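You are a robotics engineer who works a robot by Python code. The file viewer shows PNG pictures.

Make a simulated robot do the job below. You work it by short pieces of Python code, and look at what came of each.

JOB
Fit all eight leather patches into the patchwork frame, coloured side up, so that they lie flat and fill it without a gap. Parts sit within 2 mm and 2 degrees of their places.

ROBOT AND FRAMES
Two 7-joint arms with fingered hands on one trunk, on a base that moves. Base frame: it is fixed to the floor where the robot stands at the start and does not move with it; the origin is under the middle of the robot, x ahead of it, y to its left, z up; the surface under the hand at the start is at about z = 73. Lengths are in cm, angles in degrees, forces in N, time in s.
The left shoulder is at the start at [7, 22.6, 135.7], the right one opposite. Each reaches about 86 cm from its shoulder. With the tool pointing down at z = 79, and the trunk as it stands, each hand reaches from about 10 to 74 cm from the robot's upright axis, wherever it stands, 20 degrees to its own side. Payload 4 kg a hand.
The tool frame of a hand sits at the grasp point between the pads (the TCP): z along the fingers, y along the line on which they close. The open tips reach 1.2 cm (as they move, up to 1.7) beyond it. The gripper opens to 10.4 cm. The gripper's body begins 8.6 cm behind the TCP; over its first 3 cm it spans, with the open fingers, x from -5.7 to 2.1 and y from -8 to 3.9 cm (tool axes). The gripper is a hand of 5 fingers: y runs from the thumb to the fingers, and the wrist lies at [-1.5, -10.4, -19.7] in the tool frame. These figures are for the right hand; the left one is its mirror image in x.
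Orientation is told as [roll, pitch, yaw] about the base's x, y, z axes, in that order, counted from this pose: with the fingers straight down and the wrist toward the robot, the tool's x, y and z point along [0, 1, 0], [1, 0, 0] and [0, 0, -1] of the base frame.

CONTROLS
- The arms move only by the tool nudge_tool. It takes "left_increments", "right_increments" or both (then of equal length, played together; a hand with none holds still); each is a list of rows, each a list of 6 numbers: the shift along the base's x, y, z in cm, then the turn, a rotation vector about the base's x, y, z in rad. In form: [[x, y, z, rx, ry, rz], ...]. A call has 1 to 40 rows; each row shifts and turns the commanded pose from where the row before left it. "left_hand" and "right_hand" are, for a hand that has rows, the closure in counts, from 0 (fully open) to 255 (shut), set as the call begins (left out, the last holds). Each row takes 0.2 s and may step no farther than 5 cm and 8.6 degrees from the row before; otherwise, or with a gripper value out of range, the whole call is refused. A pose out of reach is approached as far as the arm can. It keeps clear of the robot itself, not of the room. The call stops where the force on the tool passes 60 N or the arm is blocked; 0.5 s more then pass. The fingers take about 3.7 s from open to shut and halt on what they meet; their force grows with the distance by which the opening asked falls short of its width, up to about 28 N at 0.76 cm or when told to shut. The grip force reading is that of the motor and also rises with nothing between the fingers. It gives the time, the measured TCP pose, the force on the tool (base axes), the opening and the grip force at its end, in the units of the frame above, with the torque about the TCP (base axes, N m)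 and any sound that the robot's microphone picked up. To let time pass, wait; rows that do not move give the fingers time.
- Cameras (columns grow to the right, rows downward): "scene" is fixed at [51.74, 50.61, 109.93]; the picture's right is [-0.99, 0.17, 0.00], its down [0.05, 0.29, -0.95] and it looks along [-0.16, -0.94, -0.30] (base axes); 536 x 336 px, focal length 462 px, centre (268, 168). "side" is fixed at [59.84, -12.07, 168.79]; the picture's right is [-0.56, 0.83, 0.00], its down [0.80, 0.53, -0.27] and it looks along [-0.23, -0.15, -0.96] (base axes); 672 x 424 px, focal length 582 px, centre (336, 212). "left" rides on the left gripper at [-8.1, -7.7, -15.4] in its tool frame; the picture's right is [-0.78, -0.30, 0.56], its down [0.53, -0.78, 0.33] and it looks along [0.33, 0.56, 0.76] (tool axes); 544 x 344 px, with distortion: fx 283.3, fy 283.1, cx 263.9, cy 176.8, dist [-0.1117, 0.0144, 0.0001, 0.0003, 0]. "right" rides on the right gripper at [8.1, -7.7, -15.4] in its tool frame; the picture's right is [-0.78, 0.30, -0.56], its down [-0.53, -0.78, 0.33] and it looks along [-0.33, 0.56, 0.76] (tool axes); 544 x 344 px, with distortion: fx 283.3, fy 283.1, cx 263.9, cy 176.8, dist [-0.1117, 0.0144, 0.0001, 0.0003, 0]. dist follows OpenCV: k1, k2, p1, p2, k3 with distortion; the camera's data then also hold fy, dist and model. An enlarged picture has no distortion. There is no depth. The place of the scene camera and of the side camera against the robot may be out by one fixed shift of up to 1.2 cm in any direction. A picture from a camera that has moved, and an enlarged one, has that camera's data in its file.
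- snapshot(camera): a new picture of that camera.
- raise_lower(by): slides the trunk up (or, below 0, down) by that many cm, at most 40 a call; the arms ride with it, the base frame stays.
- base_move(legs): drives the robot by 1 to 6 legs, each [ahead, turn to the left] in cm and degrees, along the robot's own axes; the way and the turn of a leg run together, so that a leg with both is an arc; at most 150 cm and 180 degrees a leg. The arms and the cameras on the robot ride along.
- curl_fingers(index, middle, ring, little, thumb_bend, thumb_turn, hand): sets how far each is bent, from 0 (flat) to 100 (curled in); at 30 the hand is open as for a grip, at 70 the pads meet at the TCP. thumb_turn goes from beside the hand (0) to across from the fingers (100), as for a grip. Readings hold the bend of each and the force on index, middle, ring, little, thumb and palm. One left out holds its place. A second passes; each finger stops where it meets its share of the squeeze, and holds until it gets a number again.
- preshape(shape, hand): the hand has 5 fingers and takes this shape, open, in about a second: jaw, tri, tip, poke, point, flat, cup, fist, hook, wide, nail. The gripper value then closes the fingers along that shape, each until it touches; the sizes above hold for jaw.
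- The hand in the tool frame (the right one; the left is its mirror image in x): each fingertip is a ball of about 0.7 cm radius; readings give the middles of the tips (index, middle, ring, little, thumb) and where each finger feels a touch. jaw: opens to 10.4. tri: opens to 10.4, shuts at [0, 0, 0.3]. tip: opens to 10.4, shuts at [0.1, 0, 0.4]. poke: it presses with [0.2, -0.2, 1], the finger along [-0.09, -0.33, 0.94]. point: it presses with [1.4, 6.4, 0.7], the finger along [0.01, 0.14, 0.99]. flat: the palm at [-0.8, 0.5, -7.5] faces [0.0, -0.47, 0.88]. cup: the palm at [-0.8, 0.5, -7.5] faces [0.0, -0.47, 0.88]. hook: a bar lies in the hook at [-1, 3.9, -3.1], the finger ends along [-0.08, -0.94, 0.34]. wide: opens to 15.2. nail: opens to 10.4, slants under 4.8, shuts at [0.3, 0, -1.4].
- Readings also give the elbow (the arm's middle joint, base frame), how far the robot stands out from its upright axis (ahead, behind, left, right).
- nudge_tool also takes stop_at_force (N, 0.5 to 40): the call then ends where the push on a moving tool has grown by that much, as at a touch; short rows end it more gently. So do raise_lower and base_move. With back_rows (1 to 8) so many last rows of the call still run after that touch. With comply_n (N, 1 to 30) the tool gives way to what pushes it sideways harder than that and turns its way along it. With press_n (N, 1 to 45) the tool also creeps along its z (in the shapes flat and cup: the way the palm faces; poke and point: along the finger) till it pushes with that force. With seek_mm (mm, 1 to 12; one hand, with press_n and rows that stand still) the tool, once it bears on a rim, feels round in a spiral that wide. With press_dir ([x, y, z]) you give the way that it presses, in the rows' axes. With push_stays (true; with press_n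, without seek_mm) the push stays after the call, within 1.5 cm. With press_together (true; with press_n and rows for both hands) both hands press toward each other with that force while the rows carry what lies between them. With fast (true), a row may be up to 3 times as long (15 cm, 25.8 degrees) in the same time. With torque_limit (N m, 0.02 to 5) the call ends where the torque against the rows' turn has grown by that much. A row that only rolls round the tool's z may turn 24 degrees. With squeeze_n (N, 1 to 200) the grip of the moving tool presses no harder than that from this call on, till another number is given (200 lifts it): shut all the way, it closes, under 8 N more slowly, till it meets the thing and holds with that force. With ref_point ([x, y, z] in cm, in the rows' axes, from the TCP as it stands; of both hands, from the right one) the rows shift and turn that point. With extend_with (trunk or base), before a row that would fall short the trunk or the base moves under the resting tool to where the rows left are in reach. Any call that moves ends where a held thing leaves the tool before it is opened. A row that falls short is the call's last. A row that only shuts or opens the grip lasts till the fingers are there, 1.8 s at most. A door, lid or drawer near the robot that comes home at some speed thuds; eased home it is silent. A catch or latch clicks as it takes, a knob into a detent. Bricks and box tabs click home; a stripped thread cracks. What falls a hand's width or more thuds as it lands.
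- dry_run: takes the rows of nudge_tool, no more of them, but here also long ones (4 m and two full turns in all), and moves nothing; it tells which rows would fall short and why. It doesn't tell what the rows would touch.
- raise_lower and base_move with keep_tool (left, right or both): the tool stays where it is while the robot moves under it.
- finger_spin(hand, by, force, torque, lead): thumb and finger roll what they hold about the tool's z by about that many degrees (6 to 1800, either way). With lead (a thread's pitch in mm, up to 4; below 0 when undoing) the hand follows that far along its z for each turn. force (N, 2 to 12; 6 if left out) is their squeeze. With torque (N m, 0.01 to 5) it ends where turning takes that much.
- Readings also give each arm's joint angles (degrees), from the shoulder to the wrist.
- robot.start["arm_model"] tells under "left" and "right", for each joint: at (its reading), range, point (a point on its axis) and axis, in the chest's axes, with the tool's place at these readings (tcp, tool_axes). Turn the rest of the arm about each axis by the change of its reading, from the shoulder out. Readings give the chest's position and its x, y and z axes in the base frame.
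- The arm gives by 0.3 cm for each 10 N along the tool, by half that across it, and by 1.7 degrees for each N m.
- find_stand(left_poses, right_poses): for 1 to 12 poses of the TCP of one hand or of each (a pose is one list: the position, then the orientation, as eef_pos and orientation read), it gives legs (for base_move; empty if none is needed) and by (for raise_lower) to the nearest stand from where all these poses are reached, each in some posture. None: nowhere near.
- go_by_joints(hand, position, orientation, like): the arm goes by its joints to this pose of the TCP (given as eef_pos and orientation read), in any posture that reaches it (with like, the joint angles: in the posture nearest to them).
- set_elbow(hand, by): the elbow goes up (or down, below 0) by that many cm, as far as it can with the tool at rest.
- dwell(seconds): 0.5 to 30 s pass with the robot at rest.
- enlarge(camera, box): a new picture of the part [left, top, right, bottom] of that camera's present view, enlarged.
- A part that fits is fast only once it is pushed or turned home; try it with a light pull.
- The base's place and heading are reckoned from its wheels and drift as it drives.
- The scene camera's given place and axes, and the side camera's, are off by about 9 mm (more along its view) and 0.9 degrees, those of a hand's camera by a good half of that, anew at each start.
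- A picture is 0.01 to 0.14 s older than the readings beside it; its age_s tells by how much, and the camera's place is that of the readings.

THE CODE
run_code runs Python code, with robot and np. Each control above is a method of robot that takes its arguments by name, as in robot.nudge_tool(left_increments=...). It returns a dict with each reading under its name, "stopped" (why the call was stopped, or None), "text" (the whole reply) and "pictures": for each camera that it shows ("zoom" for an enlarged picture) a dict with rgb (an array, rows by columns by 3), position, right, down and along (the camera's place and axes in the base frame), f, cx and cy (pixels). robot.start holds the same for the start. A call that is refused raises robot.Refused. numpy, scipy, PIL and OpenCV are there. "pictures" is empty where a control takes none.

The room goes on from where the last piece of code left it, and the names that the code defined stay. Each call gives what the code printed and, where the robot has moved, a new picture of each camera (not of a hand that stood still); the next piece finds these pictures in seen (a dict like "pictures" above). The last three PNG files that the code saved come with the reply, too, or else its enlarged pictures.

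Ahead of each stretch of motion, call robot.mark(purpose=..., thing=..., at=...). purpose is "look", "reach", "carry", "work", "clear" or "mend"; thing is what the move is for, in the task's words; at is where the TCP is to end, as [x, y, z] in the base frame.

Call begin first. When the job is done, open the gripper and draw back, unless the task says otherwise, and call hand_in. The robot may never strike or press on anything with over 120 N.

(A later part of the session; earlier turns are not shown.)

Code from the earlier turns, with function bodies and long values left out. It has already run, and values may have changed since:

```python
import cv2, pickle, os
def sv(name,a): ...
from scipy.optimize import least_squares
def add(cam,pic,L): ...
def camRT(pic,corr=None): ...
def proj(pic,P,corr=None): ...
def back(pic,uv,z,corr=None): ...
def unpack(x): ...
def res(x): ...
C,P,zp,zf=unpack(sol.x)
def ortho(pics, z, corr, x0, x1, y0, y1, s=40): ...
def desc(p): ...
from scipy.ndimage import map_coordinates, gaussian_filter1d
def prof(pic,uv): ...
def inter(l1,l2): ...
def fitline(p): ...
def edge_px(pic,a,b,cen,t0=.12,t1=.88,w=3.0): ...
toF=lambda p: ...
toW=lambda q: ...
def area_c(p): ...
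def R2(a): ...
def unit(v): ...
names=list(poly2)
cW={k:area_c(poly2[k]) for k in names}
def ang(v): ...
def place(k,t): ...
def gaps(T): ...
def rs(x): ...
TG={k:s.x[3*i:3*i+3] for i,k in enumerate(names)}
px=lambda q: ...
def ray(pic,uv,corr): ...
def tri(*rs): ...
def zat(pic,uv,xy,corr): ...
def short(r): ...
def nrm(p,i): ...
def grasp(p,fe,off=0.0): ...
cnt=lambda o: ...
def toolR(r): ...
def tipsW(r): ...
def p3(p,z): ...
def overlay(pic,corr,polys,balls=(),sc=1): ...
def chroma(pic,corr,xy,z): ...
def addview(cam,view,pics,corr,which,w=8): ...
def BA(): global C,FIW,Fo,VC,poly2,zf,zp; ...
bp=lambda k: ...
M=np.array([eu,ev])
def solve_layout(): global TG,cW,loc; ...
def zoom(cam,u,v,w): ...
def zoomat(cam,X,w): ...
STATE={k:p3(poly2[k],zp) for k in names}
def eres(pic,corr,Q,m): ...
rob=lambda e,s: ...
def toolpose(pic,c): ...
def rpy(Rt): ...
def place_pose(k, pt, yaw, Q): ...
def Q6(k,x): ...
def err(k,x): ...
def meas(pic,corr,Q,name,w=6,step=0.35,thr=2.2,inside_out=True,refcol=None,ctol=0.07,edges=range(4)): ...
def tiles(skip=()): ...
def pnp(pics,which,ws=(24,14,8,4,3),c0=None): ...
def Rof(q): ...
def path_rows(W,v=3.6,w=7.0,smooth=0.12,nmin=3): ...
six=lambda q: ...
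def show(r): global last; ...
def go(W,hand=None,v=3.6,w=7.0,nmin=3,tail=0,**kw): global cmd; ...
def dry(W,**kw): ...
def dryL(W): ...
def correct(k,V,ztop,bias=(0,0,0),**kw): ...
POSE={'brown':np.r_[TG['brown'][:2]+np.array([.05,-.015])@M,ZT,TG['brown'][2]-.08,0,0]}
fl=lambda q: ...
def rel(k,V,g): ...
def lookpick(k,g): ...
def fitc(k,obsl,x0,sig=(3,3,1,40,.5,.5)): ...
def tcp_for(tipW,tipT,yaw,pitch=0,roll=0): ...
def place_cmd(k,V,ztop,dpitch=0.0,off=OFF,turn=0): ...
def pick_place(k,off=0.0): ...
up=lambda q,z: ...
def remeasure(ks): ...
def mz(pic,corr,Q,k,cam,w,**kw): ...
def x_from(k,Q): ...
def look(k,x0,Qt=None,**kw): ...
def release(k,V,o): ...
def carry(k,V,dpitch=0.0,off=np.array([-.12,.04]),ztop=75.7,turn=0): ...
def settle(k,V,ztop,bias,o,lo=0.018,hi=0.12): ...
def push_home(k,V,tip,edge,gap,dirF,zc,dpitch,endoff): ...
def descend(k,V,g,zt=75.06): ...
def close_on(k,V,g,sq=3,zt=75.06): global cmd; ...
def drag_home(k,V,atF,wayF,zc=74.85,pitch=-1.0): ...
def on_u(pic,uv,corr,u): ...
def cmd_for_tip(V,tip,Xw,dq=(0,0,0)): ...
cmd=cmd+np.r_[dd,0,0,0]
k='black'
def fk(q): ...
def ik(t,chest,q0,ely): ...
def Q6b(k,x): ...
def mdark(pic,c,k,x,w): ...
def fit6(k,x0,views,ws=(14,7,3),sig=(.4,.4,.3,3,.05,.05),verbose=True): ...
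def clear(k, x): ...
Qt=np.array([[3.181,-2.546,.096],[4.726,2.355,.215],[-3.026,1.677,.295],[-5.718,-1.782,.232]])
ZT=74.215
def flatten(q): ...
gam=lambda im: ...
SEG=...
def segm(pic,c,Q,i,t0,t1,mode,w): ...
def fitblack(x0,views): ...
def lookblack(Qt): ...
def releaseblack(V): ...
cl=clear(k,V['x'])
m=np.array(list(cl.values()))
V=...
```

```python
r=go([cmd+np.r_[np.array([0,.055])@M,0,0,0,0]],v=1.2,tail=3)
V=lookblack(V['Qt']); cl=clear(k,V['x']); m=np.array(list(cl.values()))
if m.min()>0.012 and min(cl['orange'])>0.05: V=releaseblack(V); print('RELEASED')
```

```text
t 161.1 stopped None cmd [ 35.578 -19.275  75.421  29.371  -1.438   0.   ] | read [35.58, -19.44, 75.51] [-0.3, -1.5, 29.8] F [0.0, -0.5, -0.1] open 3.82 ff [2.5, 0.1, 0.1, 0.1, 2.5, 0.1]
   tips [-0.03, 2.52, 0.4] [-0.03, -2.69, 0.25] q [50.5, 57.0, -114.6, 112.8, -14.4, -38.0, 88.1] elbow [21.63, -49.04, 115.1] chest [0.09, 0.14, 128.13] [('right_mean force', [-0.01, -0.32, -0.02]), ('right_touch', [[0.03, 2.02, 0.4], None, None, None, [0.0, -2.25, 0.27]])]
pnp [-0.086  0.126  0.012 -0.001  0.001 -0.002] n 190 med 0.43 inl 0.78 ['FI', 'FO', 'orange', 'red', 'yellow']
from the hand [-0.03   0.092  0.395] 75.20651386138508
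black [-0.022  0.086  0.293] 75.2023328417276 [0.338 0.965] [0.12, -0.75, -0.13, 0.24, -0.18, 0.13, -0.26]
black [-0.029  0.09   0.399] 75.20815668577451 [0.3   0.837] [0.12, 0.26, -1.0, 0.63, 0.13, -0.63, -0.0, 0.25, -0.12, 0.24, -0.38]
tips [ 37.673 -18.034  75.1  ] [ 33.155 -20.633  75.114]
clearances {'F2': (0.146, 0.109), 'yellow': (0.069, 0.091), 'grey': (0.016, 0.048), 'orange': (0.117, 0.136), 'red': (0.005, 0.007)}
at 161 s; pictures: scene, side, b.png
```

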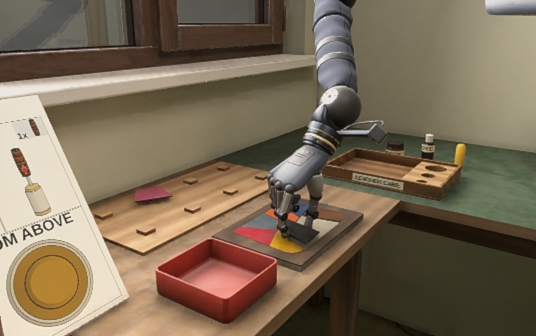

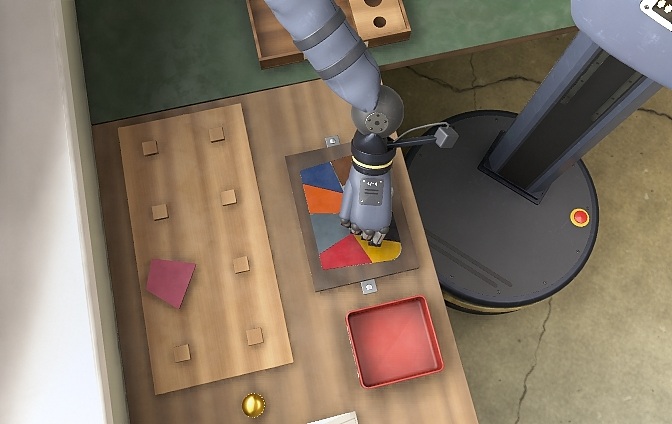

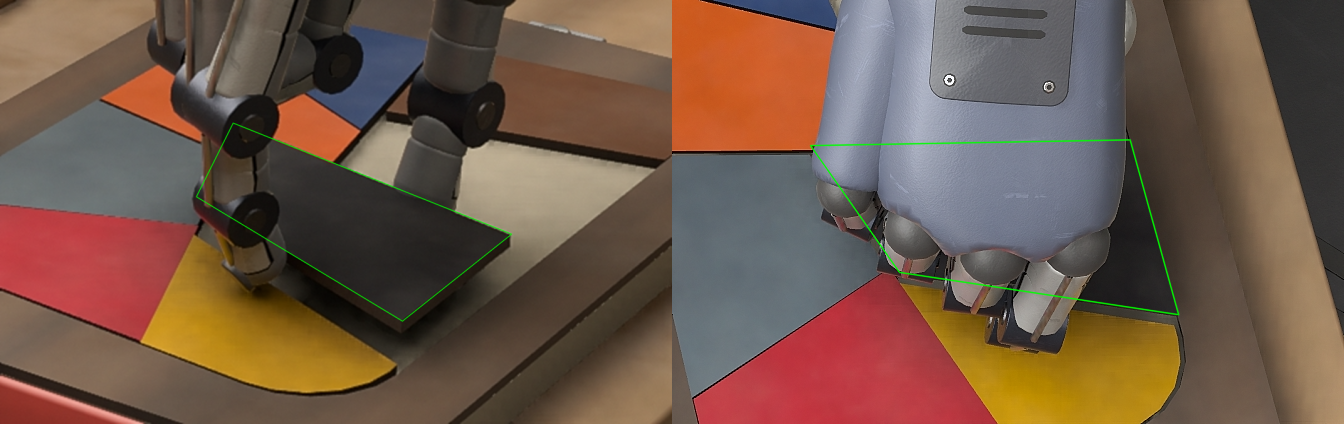

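```python
V=releaseblack(V)
```

```text
t 162.6 stopped None cmd [ 35.578 -19.275  75.421  29.371  -1.438   0.   ] | read [35.58, -19.44, 75.51] [-0.3, -1.5, 29.8] F [-0.9, -0.5, -0.3] open 5.61 ff [0.0, 0.0, 0.0, 0.0, 0.0, 0.0]
   tips [-0.01, 3.52, 0.42] [0.02, -3.61, 0.27] q [50.5, 57.0, -114.6, 112.8, -14.4, -38.0, 88.1] elbow [21.63, -49.04, 115.1] chest [0.09, 0.14, 128.13] [('right_mean force', [0.08, -0.07, 0.01])]
pnp [-0.074  0.061  0.004  0.002  0.002  0.   ] n 335 med 0.34 inl 0.83 ['FI', 'FO', 'red', 'yellow']
tool [ 35.458 -19.248  75.462] [-0.263 -1.301 29.932] -cmd [-0.12   0.027  0.041]
black fit [ 35.346 -19.276  74.206 -40.173] tilt [0.173 0.118] [('right', [19, 29, 3, 15], 0.56), ('scene', [19, 23, 5, 34], 0.22), ('side', [17, 23, 13, 5], 0.77)]
error u,v,deg [-0.069  0.055 -0.306]
  fixed cameras only [-0.074  0.041 -0.445] 74.20193296513857
tips [ 38.522 -17.498  75.122] [ 32.326 -21.03   75.11 ]
clearances {'F2': (0.094, 0.12), 'yellow': (-0.015, 0.102), 'grey': (0.094, 0.078), 'orange': (0.11, 0.099), 'red': (0.035, 0.031)}
at 163 s; pictures: scene, right, side, b.png, a.png
```

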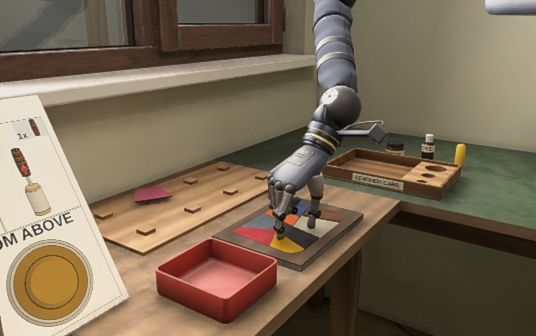

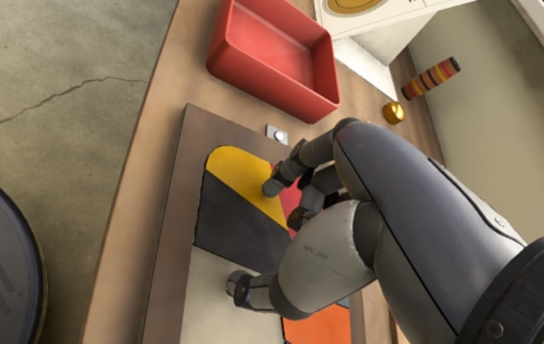

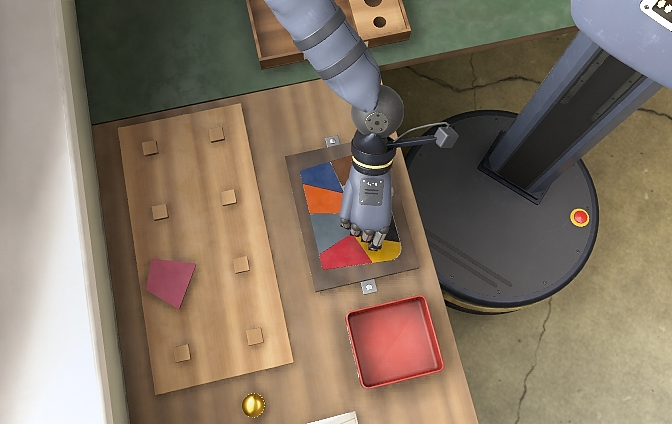

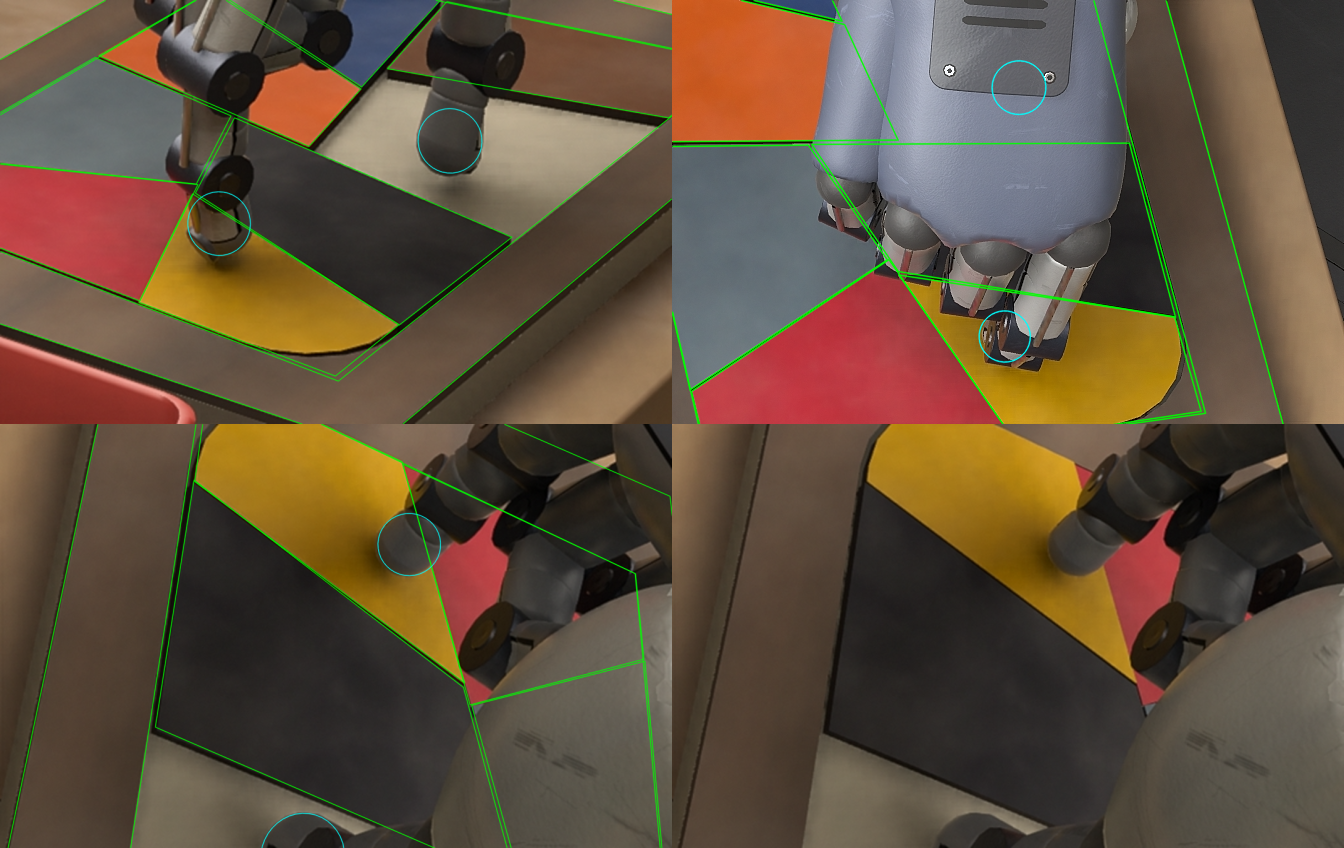

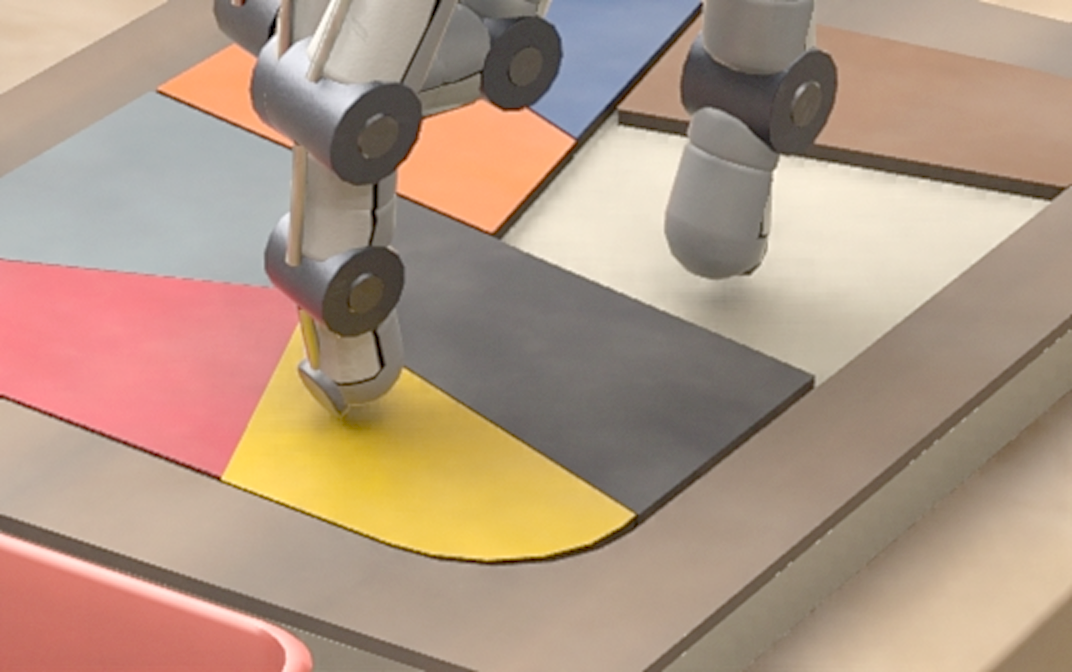

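```python
k='pink'; g,a,b=pick_place(k); print(g)
W=[up(cmd,78),up(a,77.3)]; dr=dry(W+[a]); print(dr); assert dr==['every row is in reach']
robot.mark(purpose='reach',thing='pink leather patch',at=fl(a))
r=go(W,hand=cnt(g['w']+1.6))
V=lookpick(k,g)
```

```text
{'mid': array([ 61.511, -41.7  ]), 'yaw': np.float64(-67.86069815033078), 'w': np.float64(6.695562367115087), 'mf': (np.float64(2.304979025507562), np.float64(2.822618726860595)), 'mt': (np.float64(3.4704606528157442), np.float64(4.263144794173858))}
['every row is in reach']
t 167.0 stopped None cmd [ 61.541 -41.774  77.3   -67.861  -1.      0.   ] | read [61.59, -41.76, 77.43] [-0.2, -0.8, -67.9] F [0.8, -0.1, 0.0] open 8.35 ff [0.0, 0.0, 0.0, 0.0, 0.0, 0.0]
   tips [-0.04, 4.93, 0.44] [0.03, -4.96, 0.35] q [58.3, 35.2, -91.5, 52.8, 37.9, -65.1, 109.1] elbow [31.14, -39.66, 113.38] chest [0.09, 0.1, 128.26] []
pnp [-0.088  0.103  0.073  0.002 -0.001 -0.003] n 170 med 0.1 inl 1.0 ['pink']
tool [ 61.467 -41.681  77.331] [ -0.376  -0.708 -67.865] -cmd [-0.073  0.093  0.031]
grip mid in tool x,y 0.032901176751792015 0.033975213525731136 z 77.33086594775811 yaw err -0.004111932691202469
at 167 s; pictures: scene, right, side, b.png
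```

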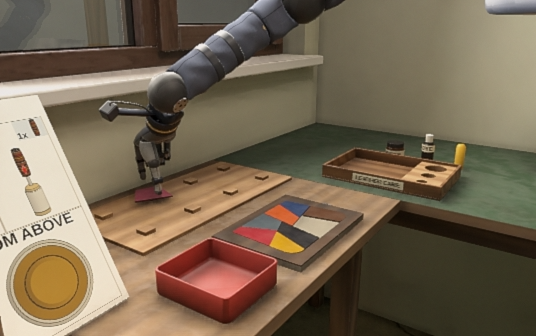

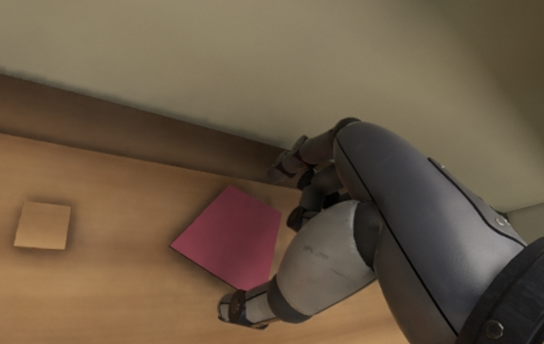

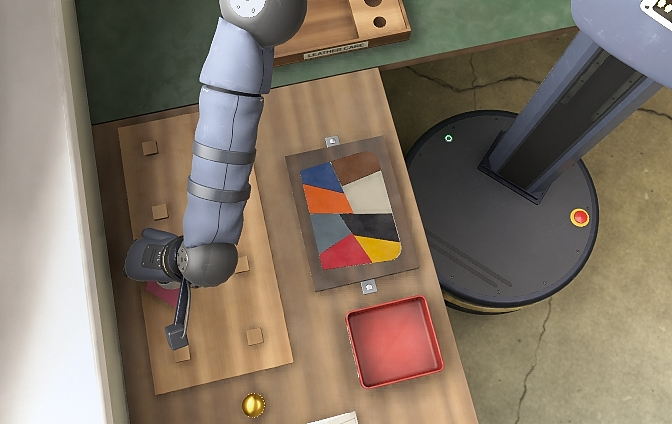

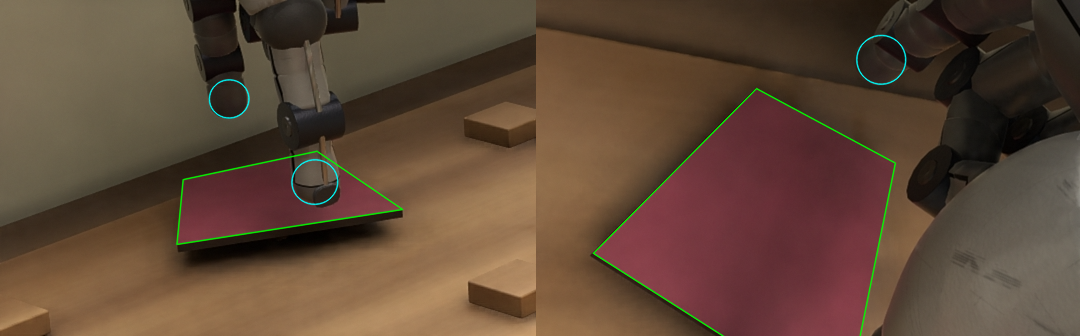

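```python
hs=zoomat('side',[*TG['pink'][:2],ZT],112); bs=zoomat('side',[*TG['black'][:2],ZT],112)
remeasure(['brown','navy','orange','yellow'])
for q in ('brown','navy','orange','yellow'): flatten(q)
x=np.r_[POSE['black'][:2],ZT,POSE['black'][3],0,0]
for w in (4,2.5):
    m=segm(bs,C['side'],Q6('black',x),3,.36,.96,'g',w); xs=x.copy()
    s=least_squares(lambda y:np.r_[eres(bs,C['side'],Q6('black',np.r_[y[:2],ZT,y[2],0,0]),m),(y[:2]-xs[:2])/.1],[*x[:2],x[3]]); x=np.r_[s.x[:2],ZT,s.x[2],0,0]
print('black',err('black',x)); POSE['black']=x; STATE['black']=Q6('black',x)
clear('pink',np.r_[TG['pink'][:2],0,TG['pink'][2]])
sv('a.png',np.hstack([gam(bs['rgb']),overlay(hs,C['side'],[STATE[q] for q in POSE]+[STATE['FI']])]))
V=descend(k,V,g,75.09)
y=V['Rt'][:2,1]; dd=np.r_[g['mid']+.16*y-V['pt'][:2],75.09-V['pt'][2]]
if np.linalg.norm(dd[:2])<0.2: dd[:2]=0
if abs(dd[2])<0.05: dd[2]=0
r=robot.nudge_tool(right_increments=[[*map(float,dd),0.,0.,0.]]+[[0.]*6]*6,right_hand=255,squeeze_n=2.5); cmd=cmd+np.r_[dd,0,0,0]; show(r)
V=dict(r=r,p=[zoom('right',250,215,200)],sc=zoomat('scene',[*cW[k],zp],90),sd=zoomat('side',[*cW[k],zp],112))
x=fit6(k,np.r_[cW[k],zp,0,0,0],[('scene',V['sc'],C['scene']),('side',V['sd'],C['side'])],ws=(12,7,3),sig=(.5,.5,.03,6,.01,.01)); STATE[k]=Q6(k,x)
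c=pnp(V['p'],[k]); pt,Rt=toolpose(V['p'][0],c); V.update(c=c,x=x,pt=pt,Rt=Rt,Qt=(Q6(k,x)-pt)@Rt); print(pt,rpy(Rt),V['Qt'])
sv('b.png',np.hstack([overlay(V['sc'],C['scene'],[STATE[k]]),overlay(V['p'][0],c,[STATE[k]])[:336]]))
```

```text
brown fit [  27.956  -27.277   74.218 -139.72 ] tilt [-0.021 -0.179] [('scene', [27, 17, 22, 6], 0.24), ('side', [27, 17, 22, 6], 0.24)]
    error [ 0.01  -0.073  0.115]
navy fit [ 33.038 -31.114  74.219 -75.041] tilt [ 0.022 -0.084] [('scene', [23, 26, 7, 5], 0.08), ('side', [23, 27, 7, 19], 0.12)]
    error [ 0.008  0.043 -0.225]
orange fit [ 36.102 -28.115  74.213 120.105] tilt [-0.217  0.051] [('scene', [19, 27, 13, 28], 0.21), ('side', [19, 27, 13, 28], 0.17)]
    error [-0.009  0.027 -0.135]
yellow fit [  37.952  -15.961   74.207 -169.328] tilt [-0.363 -0.288] [('scene', [20, 24, 1, 11], 0.31), ('side', [20, 29, 1, 11], 0.18)]
    error [-0.008  0.086  0.551]
black [-0.063  0.053  0.132]
clearances {'F2': (0.045, 0.05), 'brown': (0.08, 0.067), 'black': (0.146, 0.151), 'orange': (0.105, 0.118), 'navy': (0.125, 0.13)}
t 168.2 stopped None cmd [ 61.644 -41.942  75.059 -67.861  -1.092   0.   ] | read [61.71, -41.81, 75.29] [-0.3, -1.0, -67.8] F [0.7, 0.6, -0.4] open 8.35 ff [0.0, 0.0, 0.0, 0.1, 0.0, 0.0]
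   tips [-0.04, 4.93, 0.44] [0.03, -4.96, 0.35] q [56.3, 32.0, -91.3, 46.5, 37.1, -61.8, 108.7] elbow [31.25, -38.02, 112.27] chest [0.11, 0.11, 128.26] []
pnp [-0.123  0.052 -0.139  0.004 -0.002 -0.001] n 127 med 0.1 inl 0.97 ['pink']
tool [ 61.617 -41.745  75.128] [ -0.325  -1.055 -67.811] -cmd [-0.027  0.197  0.069]
grip mid in tool x,y -0.0820808949750968 -0.08149517381997116 z 75.1282852787657 yaw err 0.049836400903117806
t 170.6 stopped None cmd [ 61.644 -41.942  75.059 -67.861  -1.092   0.   ] | read [61.71, -41.83, 75.31] [-0.2, -1.1, -67.8] F [-0.1, -0.2, -0.4] open 6.46 ff [1.8, 0.0, 0.0, 0.0, 1.8, 0.1]
   tips [0.05, 4.17, 0.41] [-0.05, -3.77, 0.31] q [56.3, 32.0, -91.3, 46.6, 37.0, -61.8, 108.8] elbow [31.25, -38.02, 112.27] chest [0.1, 0.1, 128.26] [('right_mean force', [0.1, -0.01, 0.16]), ('right_touch', [[-0.09, 3.5, 0.36], None, None, None, [-0.06, -3.08, 0.34]])]
pink fit [ 61.503 -41.757  74.824   0.093] tilt [-0.087 -0.289] [('scene', [19, 23, 24, 14], 0.05), ('side', [0, 11, 24, 3], 0.02)]
pnp [-0.111  0.077 -0.112  0.002 -0.    -0.002] n 62 med 0.1 inl 0.9 ['pink']
[ 61.615 -41.781  75.122] [ -0.215  -1.141 -67.751] [[-2.905  3.745  0.383]
 [-3.548 -3.535  0.267]
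 [ 4.152 -2.813  0.219]
 [ 2.2    3.27   0.335]]
at 171 s; pictures: scene, right, side, a.png, b.png
```

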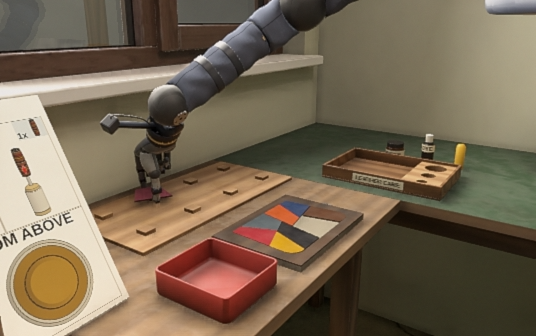

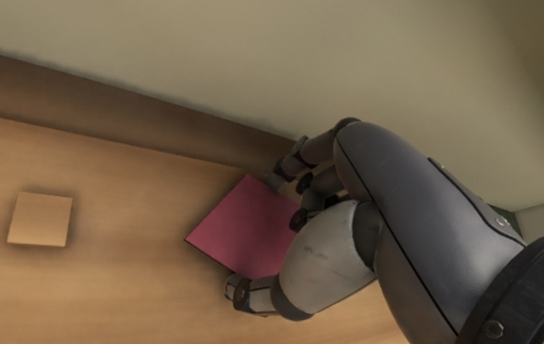

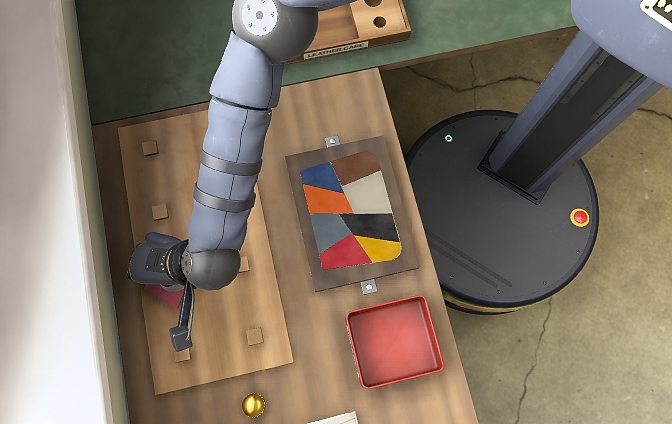

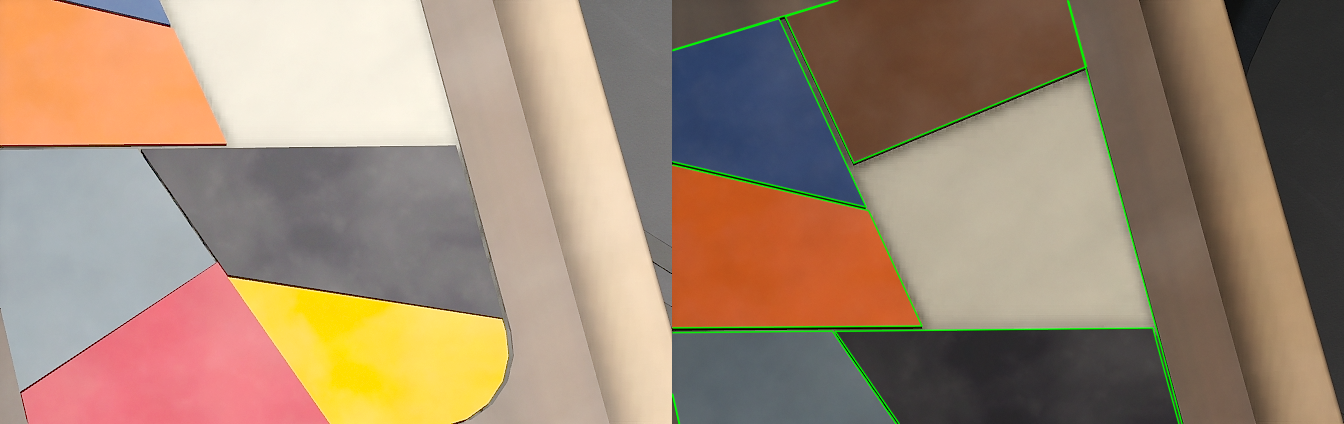

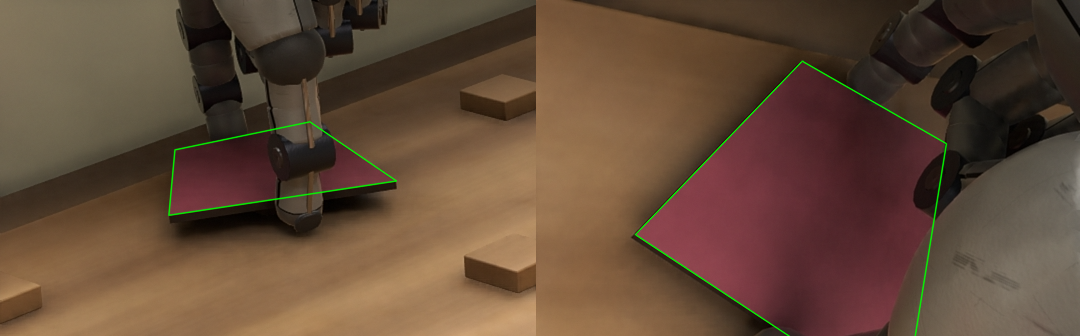

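```python
V=carry(k,V,dpitch=0.3,ztop=75.65,off=np.array([-.12,.04])-np.array([-.035,.05])@M)
```

```text
['every row is in reach']
t 174.5 stopped None cmd [ 31.418 -22.81   75.948 -37.733  -0.792   0.   ] | read [31.39, -22.7, 76.02] [-0.3, -0.7, -37.7] F [0.1, -0.8, -0.4] open 6.46 ff [1.8, 0.0, 0.0, 0.0, 1.8, 0.0]
   tips [0.05, 4.17, 0.41] [-0.05, -3.77, 0.31] q [41.1, 46.7, -109.4, 118.6, 0.8, -92.8, 135.2] elbow [22.44, -45.27, 109.65] chest [0.09, 0.02, 128.16] [('right_mean force', [0.34, 0.17, -0.17]), ('right_touch', [[-0.11, 3.52, 0.38], None, None, None, [-0.12, -3.08, 0.27]])]
pnp [-0.004  0.052 -0.021  0.001 -0.002  0.001] n 698 med 0.18 inl 0.9 ['FI', 'FO', 'black', 'brown', 'grey', 'navy', 'orange', 'red', 'yellow']
tool [ 31.195 -22.743  75.951] [ -0.403  -0.646 -37.669] -cmd [-0.223  0.067  0.002]
  from the hand [ 0.017 -0.045 -0.049] 75.65282488069742
pink fit [ 31.086 -22.78   75.649  30.254] tilt [ 0.446 -0.115] [('right', [6, 14, 24, 18], 0.07), ('scene', [23, 15, 24, 19], 0.29), ('side', [2, 18, 24, 11], 0.23)]
error u,v,deg [ 0.016 -0.042  0.034]
  fixed cameras only [ 0.015 -0.043  0.032] 75.64958156013746
tips [ 34.528 -25.257  75.587] [ 28.182 -20.483  75.599]
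[[-2.899  3.752  0.397]
 [-3.553 -3.528  0.301]
 [ 4.148 -2.816  0.201]
 [ 2.205  3.27   0.316]]
clearances {'F2': (0.005, 0.006), 'brown': (0.07, 0.06), 'black': (0.174, 0.174), 'orange': (0.149, 0.164), 'navy': (0.168, 0.173)}
at 175 s; pictures: scene, right, side, b.png
```

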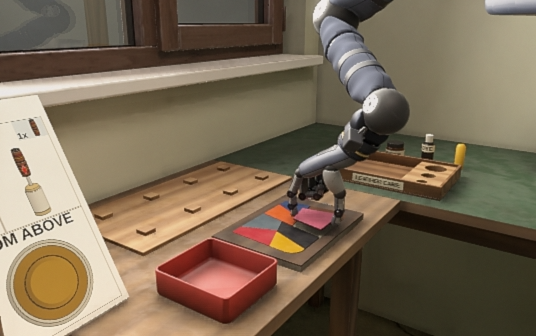

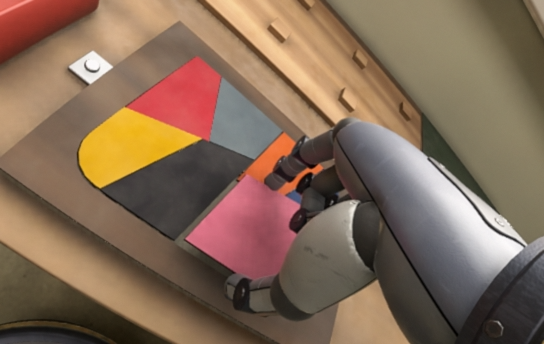

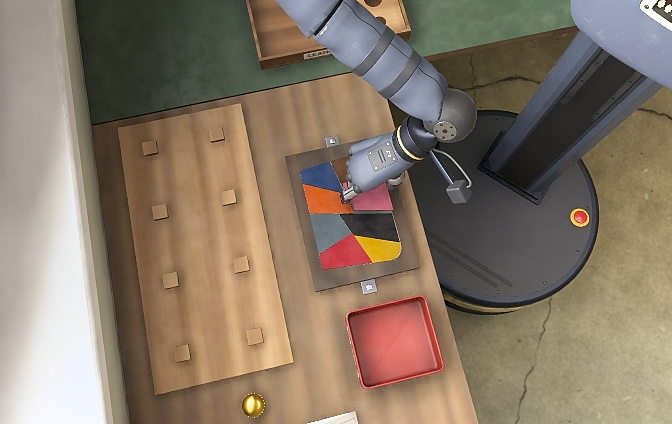

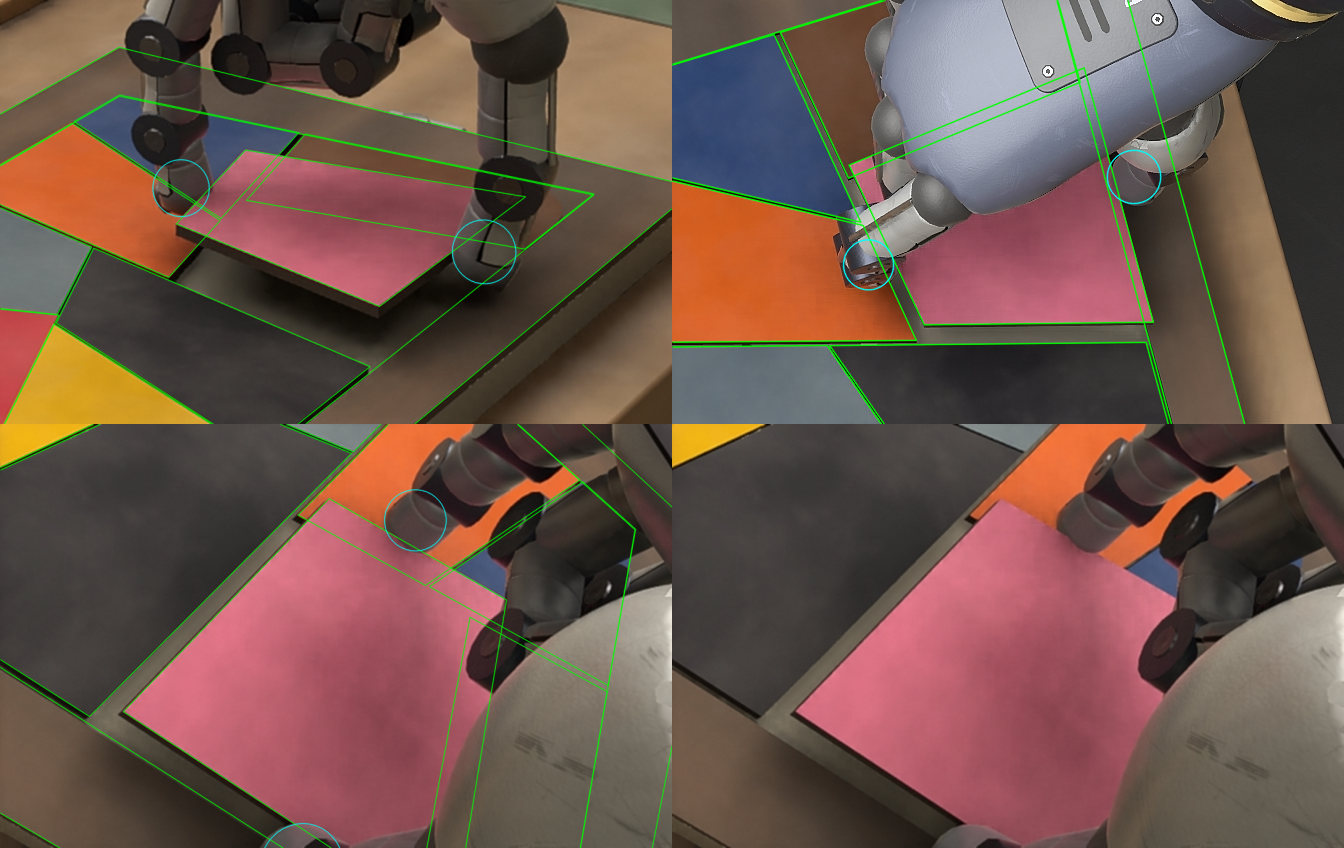

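```python
def pinkok(cl): return min(cl['F2'])>0.04 and min(cl['orange'])>0.005 and min(cl['brown']+cl['black'])>0.025
x=correct(k,V,75.2,(-.035,.04,0),tail=2)
V=look(k,x,V['Qt']); cl=clear(k,V['x'])
if pinkok(cl): V=release(k,V,8.1); print('RELEASED')
```

```text
t 175.8 stopped None cmd [ 31.513 -22.829  75.499 -37.767  -0.792   0.   ] | read [31.46, -22.89, 75.37] [-0.3, -0.7, -37.7] F [0.7, 0.3, -0.5] open 6.46 ff [1.8, 0.1, 0.0, 0.0, 1.8, 0.0]
   tips [0.05, 4.17, 0.41] [-0.05, -3.77, 0.31] q [41.6, 46.1, -110.6, 117.3, 0.9, -91.9, 136.2] elbow [22.44, -44.93, 109.66] chest [0.07, 0.01, 128.26] [('right_mean force', [0.07, 0.16, -0.85]), ('right_touch', [[-0.03, 3.54, 0.36], None, None, None, [-0.09, -3.08, 0.37]])]
pnp [ 0.006  0.118 -0.079  0.001 -0.003 -0.001] n 702 med 0.19 inl 0.9 ['FI', 'FO', 'black', 'brown', 'grey', 'navy', 'orange', 'red', 'yellow']
tool [ 31.254 -22.828  75.366] [ -0.356  -0.678 -37.654] -cmd [-0.259  0.001 -0.133]
  from the hand [0.038 0.059 0.05 ] 75.06427672335283
pink fit [ 31.148 -22.859  75.07   30.28 ] tilt [ 0.434 -0.087] [('right', [8, 14, 24, 18], 0.19), ('scene', [23, 15, 24, 19], 0.27), ('side', [2, 18, 24, 11], 0.22)]
error u,v,deg [0.032 0.058 0.06 ]
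  fixed cameras only [0.021 0.057 0.061] 75.07520489307986
tips [ 34.588 -25.341  75.005] [ 28.241 -20.568  75.012]
clearances {'F2': (0.107, 0.104), 'brown': (0.034, 0.029), 'black': (0.169, 0.167), 'orange': (0.053, 0.07), 'navy': (0.071, 0.077)}
t 177.3 stopped None cmd [ 31.513 -22.829  75.499 -37.767  -0.792   0.   ] | read [31.46, -22.9, 75.38] [-0.3, -0.7, -37.7] F [-0.4, 0.0, 0.1] open 8.09 ff [0.0, 0.0, 0.1, 0.0, 0.0, 0.0]
   tips [0.0, 4.75, 0.4] [-0.03, -4.81, 0.34] q [41.6, 46.1, -110.6, 117.3, 0.9, -91.9, 136.2] elbow [22.44, -44.93, 109.66] chest [0.08, 0.02, 128.26] [('right_mean force', [0.19, 0.35, 0.06])]
pnp [ 0.013  0.113 -0.077  0.001 -0.003 -0.   ] n 756 med 0.19 inl 0.89 ['FI', 'FO', 'black', 'brown', 'grey', 'navy', 'orange', 'red', 'yellow']
tool [ 31.255 -22.835  75.379] [ -0.387  -0.64  -37.652] -cmd [-0.259 -0.006 -0.12 ]
pink fit [ 31.132 -22.872  74.21   30.495] tilt [-0.081 -0.005] [('right', [12, 15, 24, 19], 0.13), ('scene', [26, 24, 24, 19], 0.24), ('side', [1, 20, 24, 11], 0.23)]
error u,v,deg [0.052 0.054 0.274]
  fixed cameras only [0.045 0.052 0.272] 74.21330701739906
tips [ 35.017 -25.741  75.032] [ 27.43  -19.925  74.986]
clearances {'F2': (0.117, 0.085), 'brown': (0.001, 0.022), 'black': (0.204, 0.178), 'orange': (0.054, 0.084), 'navy': (0.066, 0.078)}
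shift in the fall [ 0.02  -0.004  0.214]
RELEASED
at 177 s; pictures: scene, right, side, b.png
```

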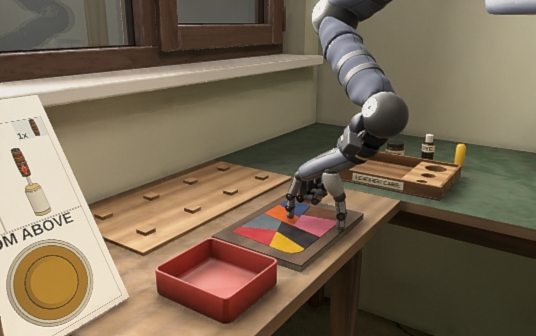

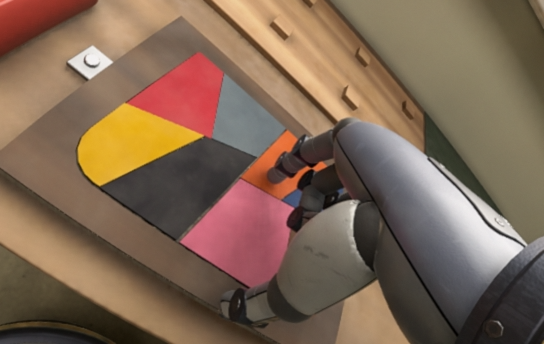

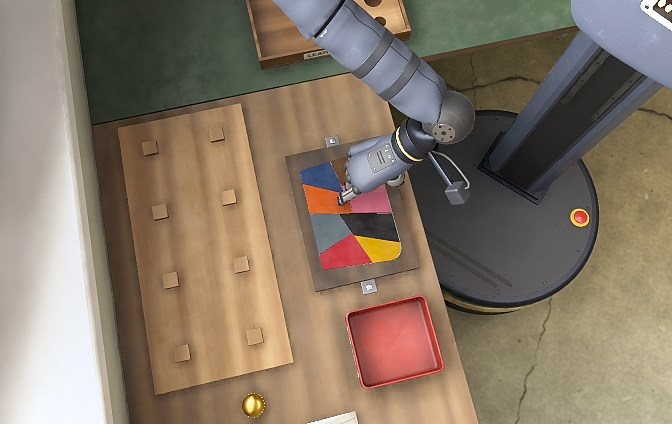

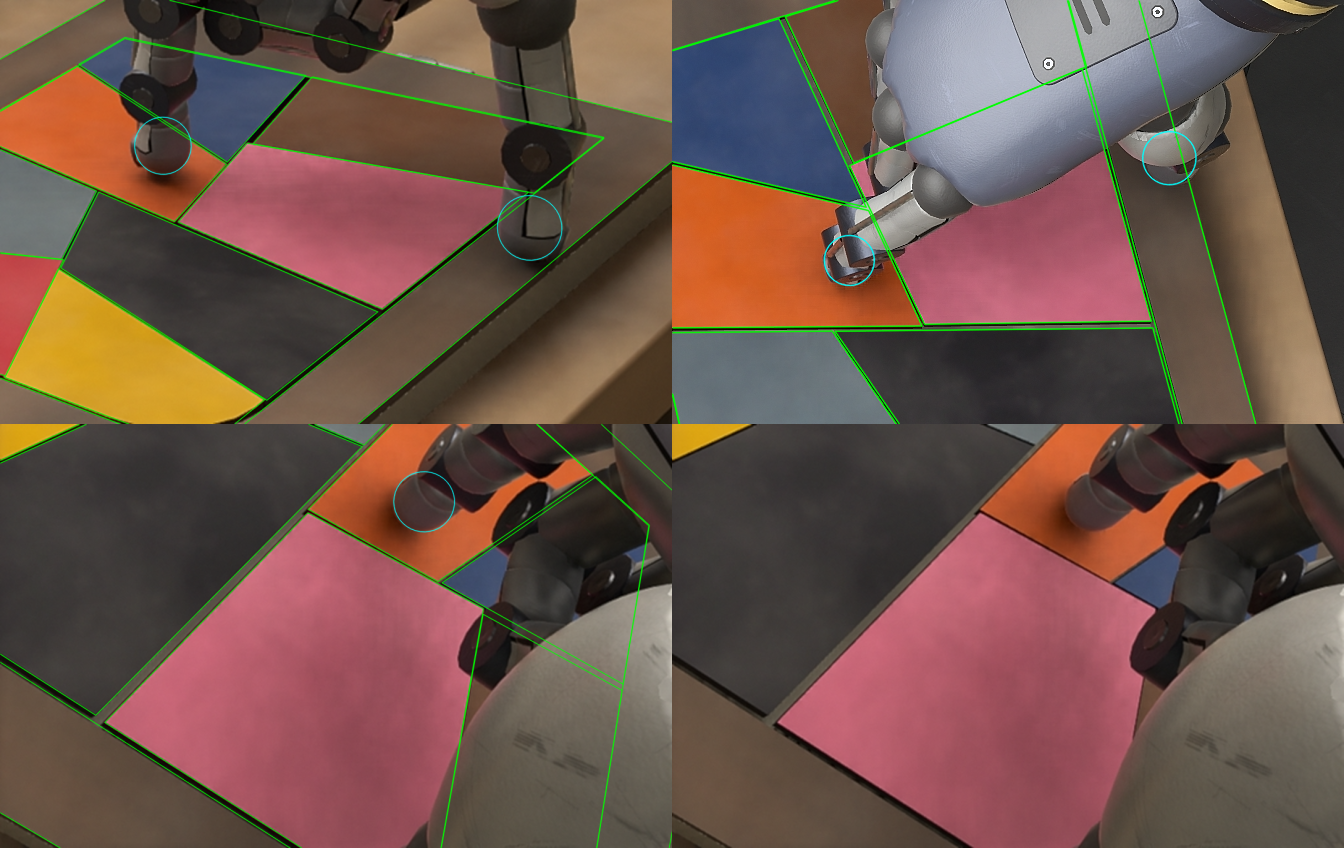

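```python
W=[up(cmd,80),np.array([29,-36,93,-30,0,0.])]; dr=dry(W); print(dr); assert dr==['every row is in reach']
robot.mark(purpose='clear',thing='patchwork frame',at=fl(W[-1]))
r=go(W,hand=0)
remeasure(names)
for q in names:
    e=err(q,POSE[q]); print(q,'off mm',round(10*np.hypot(*e[:2]),2),'deg',round(e[2],2),'worst corner mm',round(10*np.linalg.norm(STATE[q][:,:2]-place(q,TG[q]),axis=1).max(),2),'corner z',STATE[q][:,2].round(2))
FZ3=[robot.enlarge(camera='side',box=[u-56,v-35,u+56,v+35])['pictures']['zoom'] for v in (165,215,265) for u in (325,385)]
s=50; jj,ii=np.meshgrid(np.arange(25*s),np.arange(18*s)); Pw=p3(toW(np.c_[(jj.ravel()+.5)/s-12.5,9-(ii.ravel()+.5)/s]),74.2); out=np.zeros((18*s,25*s,3),np.uint8)
for pic in FZ3:
    uv=proj(pic,Pw,C['side']).reshape(18*s,25*s,2).astype(np.float32)-.5; m=(uv[...,0]>1)&(uv[...,0]<670)&(uv[...,1]>1)&(uv[...,1]<422)
    out[m]=cv2.remap(pic['rgb'],uv[...,0],uv[...,1],cv2.INTER_CUBIC)[m]
sv('a.png',out); sv('b.png',cv2.resize(zoom('scene',288,232,135)['rgb'],None,fx=2,fy=2,interpolation=cv2.INTER_CUBIC))
```

```text
['right hand would fall short: row 11, 12, 13 (row 11: joint 4 at its end (1 is at the shoulder); short by 1.6 cm and 1.0 degrees; the last pose is in reach with the trunk moved by 5.0 cm; with extend_with the robot looks for a plac']
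Traceback (most recent call last):
  File "code89", line 2, in <module>
    W=[up(cmd,80),np.array([29,-36,93,-30,0,0.])]; dr=dry(W); print(dr); assert dr==['every row is in reach']
                                                                                ^^^^^^^^^^^^^^^^^^^^^^^^^^^^^
AssertionError
at 177 s; pictures: scene, side
```

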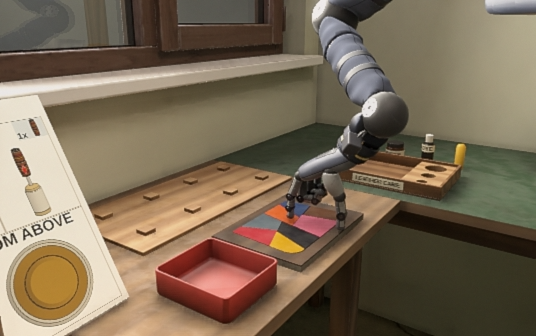

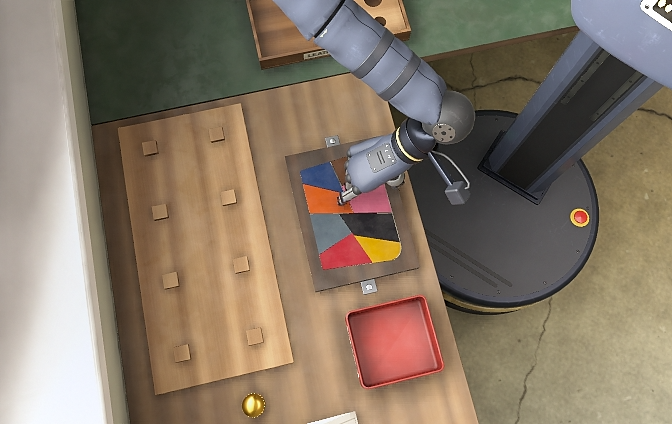

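```python
W=[up(cmd,80),np.array([33,-44,93,-37.8,0,0.])]; dr=dry(W); print(dr); assert dr==['every row is in reach']
robot.mark(purpose='clear',thing='patchwork frame',at=fl(W[-1]))
r=go(W,hand=0)
remeasure(names)
for q in names:
    e=err(q,POSE[q]); print(q,'off mm',round(10*np.hypot(*e[:2]),2),'deg',round(e[2],2),'worst corner mm',round(10*np.linalg.norm(STATE[q][:,:2]-place(q,TG[q]),axis=1).max(),2),'corner z',STATE[q][:,2].round(2))
FZ3=[robot.enlarge(camera='side',box=[u-56,v-35,u+56,v+35])['pictures']['zoom'] for v in (165,215,265) for u in (325,385)]
s=50; jj,ii=np.meshgrid(np.arange(25*s),np.arange(18*s)); Pw=p3(toW(np.c_[(jj.ravel()+.5)/s-12.5,9-(ii.ravel()+.5)/s]),74.2); out=np.zeros((18*s,25*s,3),np.uint8)
for pic in FZ3:
    uv=proj(pic,Pw,C['side']).reshape(18*s,25*s,2).astype(np.float32)-.5; m=(uv[...,0]>1)&(uv[...,0]<670)&(uv[...,1]>1)&(uv[...,1]<422)
    out[m]=cv2.remap(pic['rgb'],uv[...,0],uv[...,1],cv2.INTER_CUBIC)[m]
sv('a.png',out); sv('b.png',cv2.resize(zoom('scene',288,232,135)['rgb'],None,fx=2,fy=2,interpolation=cv2.INTER_CUBIC))
```

```text
['every row is in reach']
t 180.7 stopped None cmd [ 33.  -44.   93.  -37.8   0.    0. ] | read [32.94, -44.08, 93.03] [-0.5, -0.1, -37.6] F [0.2, -0.8, 0.5] open 9.91 ff [0.0, 0.0, 0.0, 0.0, 0.1, 0.0]
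   tips [0.05, 5.85, 0.11] [0.07, -5.94, 0.17] q [57.4, 99.6, -98.9, 135.5, 18.5, -60.6, 103.7] elbow [3.76, -55.06, 129.67] chest [0.07, 0.07, 128.17] []
navy fit [ 33.038 -31.111  74.222 -75.011] tilt [ 0.11  -0.169] [('scene', [16, 6, 7, 3], 0.04), ('side', [23, 27, 7, 19], 0.1)]
    error [ 0.006  0.041 -0.194]
grey fit [ 40.081 -24.939  74.223  65.27 ] tilt [-0.05  -0.142] [('scene', [18, 14, 24, 26], 0.15), ('side', [18, 14, 24, 27], 0.1)]
    error [-0.057  0.054  0.01 ]
red fit [ 42.011 -20.439  74.225 -99.446] tilt [-0.168  0.231] [('scene', [31, 8, 25, 21], 0.3), ('side', [31, 8, 25, 22], 0.26)]
    error [-0.001  0.024  0.3  ]
brown fit [  27.962  -27.268   74.22  -139.87 ] tilt [-0.082 -0.03 ] [('scene', [27, 17, 22, 6], 0.24), ('side', [27, 17, 22, 6], 0.15)]
    error [ 0.001 -0.075 -0.034]
pink fit [ 31.135 -22.863  74.214  30.442] tilt [-0.093  0.009] [('scene', [27, 29, 24, 19], 0.23), ('side', [27, 29, 24, 19], 0.11)]
    error [0.044 0.05  0.222]
black fit [ 35.347 -19.279  74.204 -39.878] tilt [-0.134  0.571] [('scene', [19, 29, 16, 34], 0.31), ('side', [17, 29, 16, 34], 0.37)]
    error [-0.068  0.058 -0.011]
yellow fit [  37.952  -15.961   74.208 -169.331] tilt [-0.363 -0.272] [('scene', [20, 25, 1, 11], 0.3), ('side', [20, 29, 1, 11], 0.18)]
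    error [-0.008  0.086  0.548]
orange fit [ 36.103 -28.114  74.216 120.093] tilt [-0.184  0.112] [('scene', [19, 27, 13, 28], 0.25), ('side', [19, 27, 13, 28], 0.19)]
    error [-0.011  0.027 -0.147]
navy off mm 0.41 deg -0.19 worst corner mm 0.53 corner z [74.21 74.23 74.23 74.22]
grey off mm 0.79 deg 0.01 worst corner mm 0.8 corner z [74.22 74.21 74.22 74.23]
red off mm 0.24 deg 0.3 worst corner mm 0.42 corner z [74.22 74.21 74.23 74.24]
brown off mm 0.75 deg -0.03 worst corner mm 0.76 corner z [74.21 74.22 74.23 74.22]
pink off mm 0.67 deg 0.22 worst corner mm 0.85 corner z [74.22 74.22 74.21 74.21]
black off mm 0.89 deg -0.01 worst corner mm 0.9 corner z [74.24 74.19 74.18 74.2 ]
yellow off mm 0.87 deg 0.55 worst corner mm 1.25 corner z [74.22 74.24 74.18 74.18]
orange off mm 0.29 deg -0.15 worst corner mm 0.41 corner z [74.21 74.23 74.22 74.2 ]
at 181 s; pictures: scene, right, side, a.png, b.png
```

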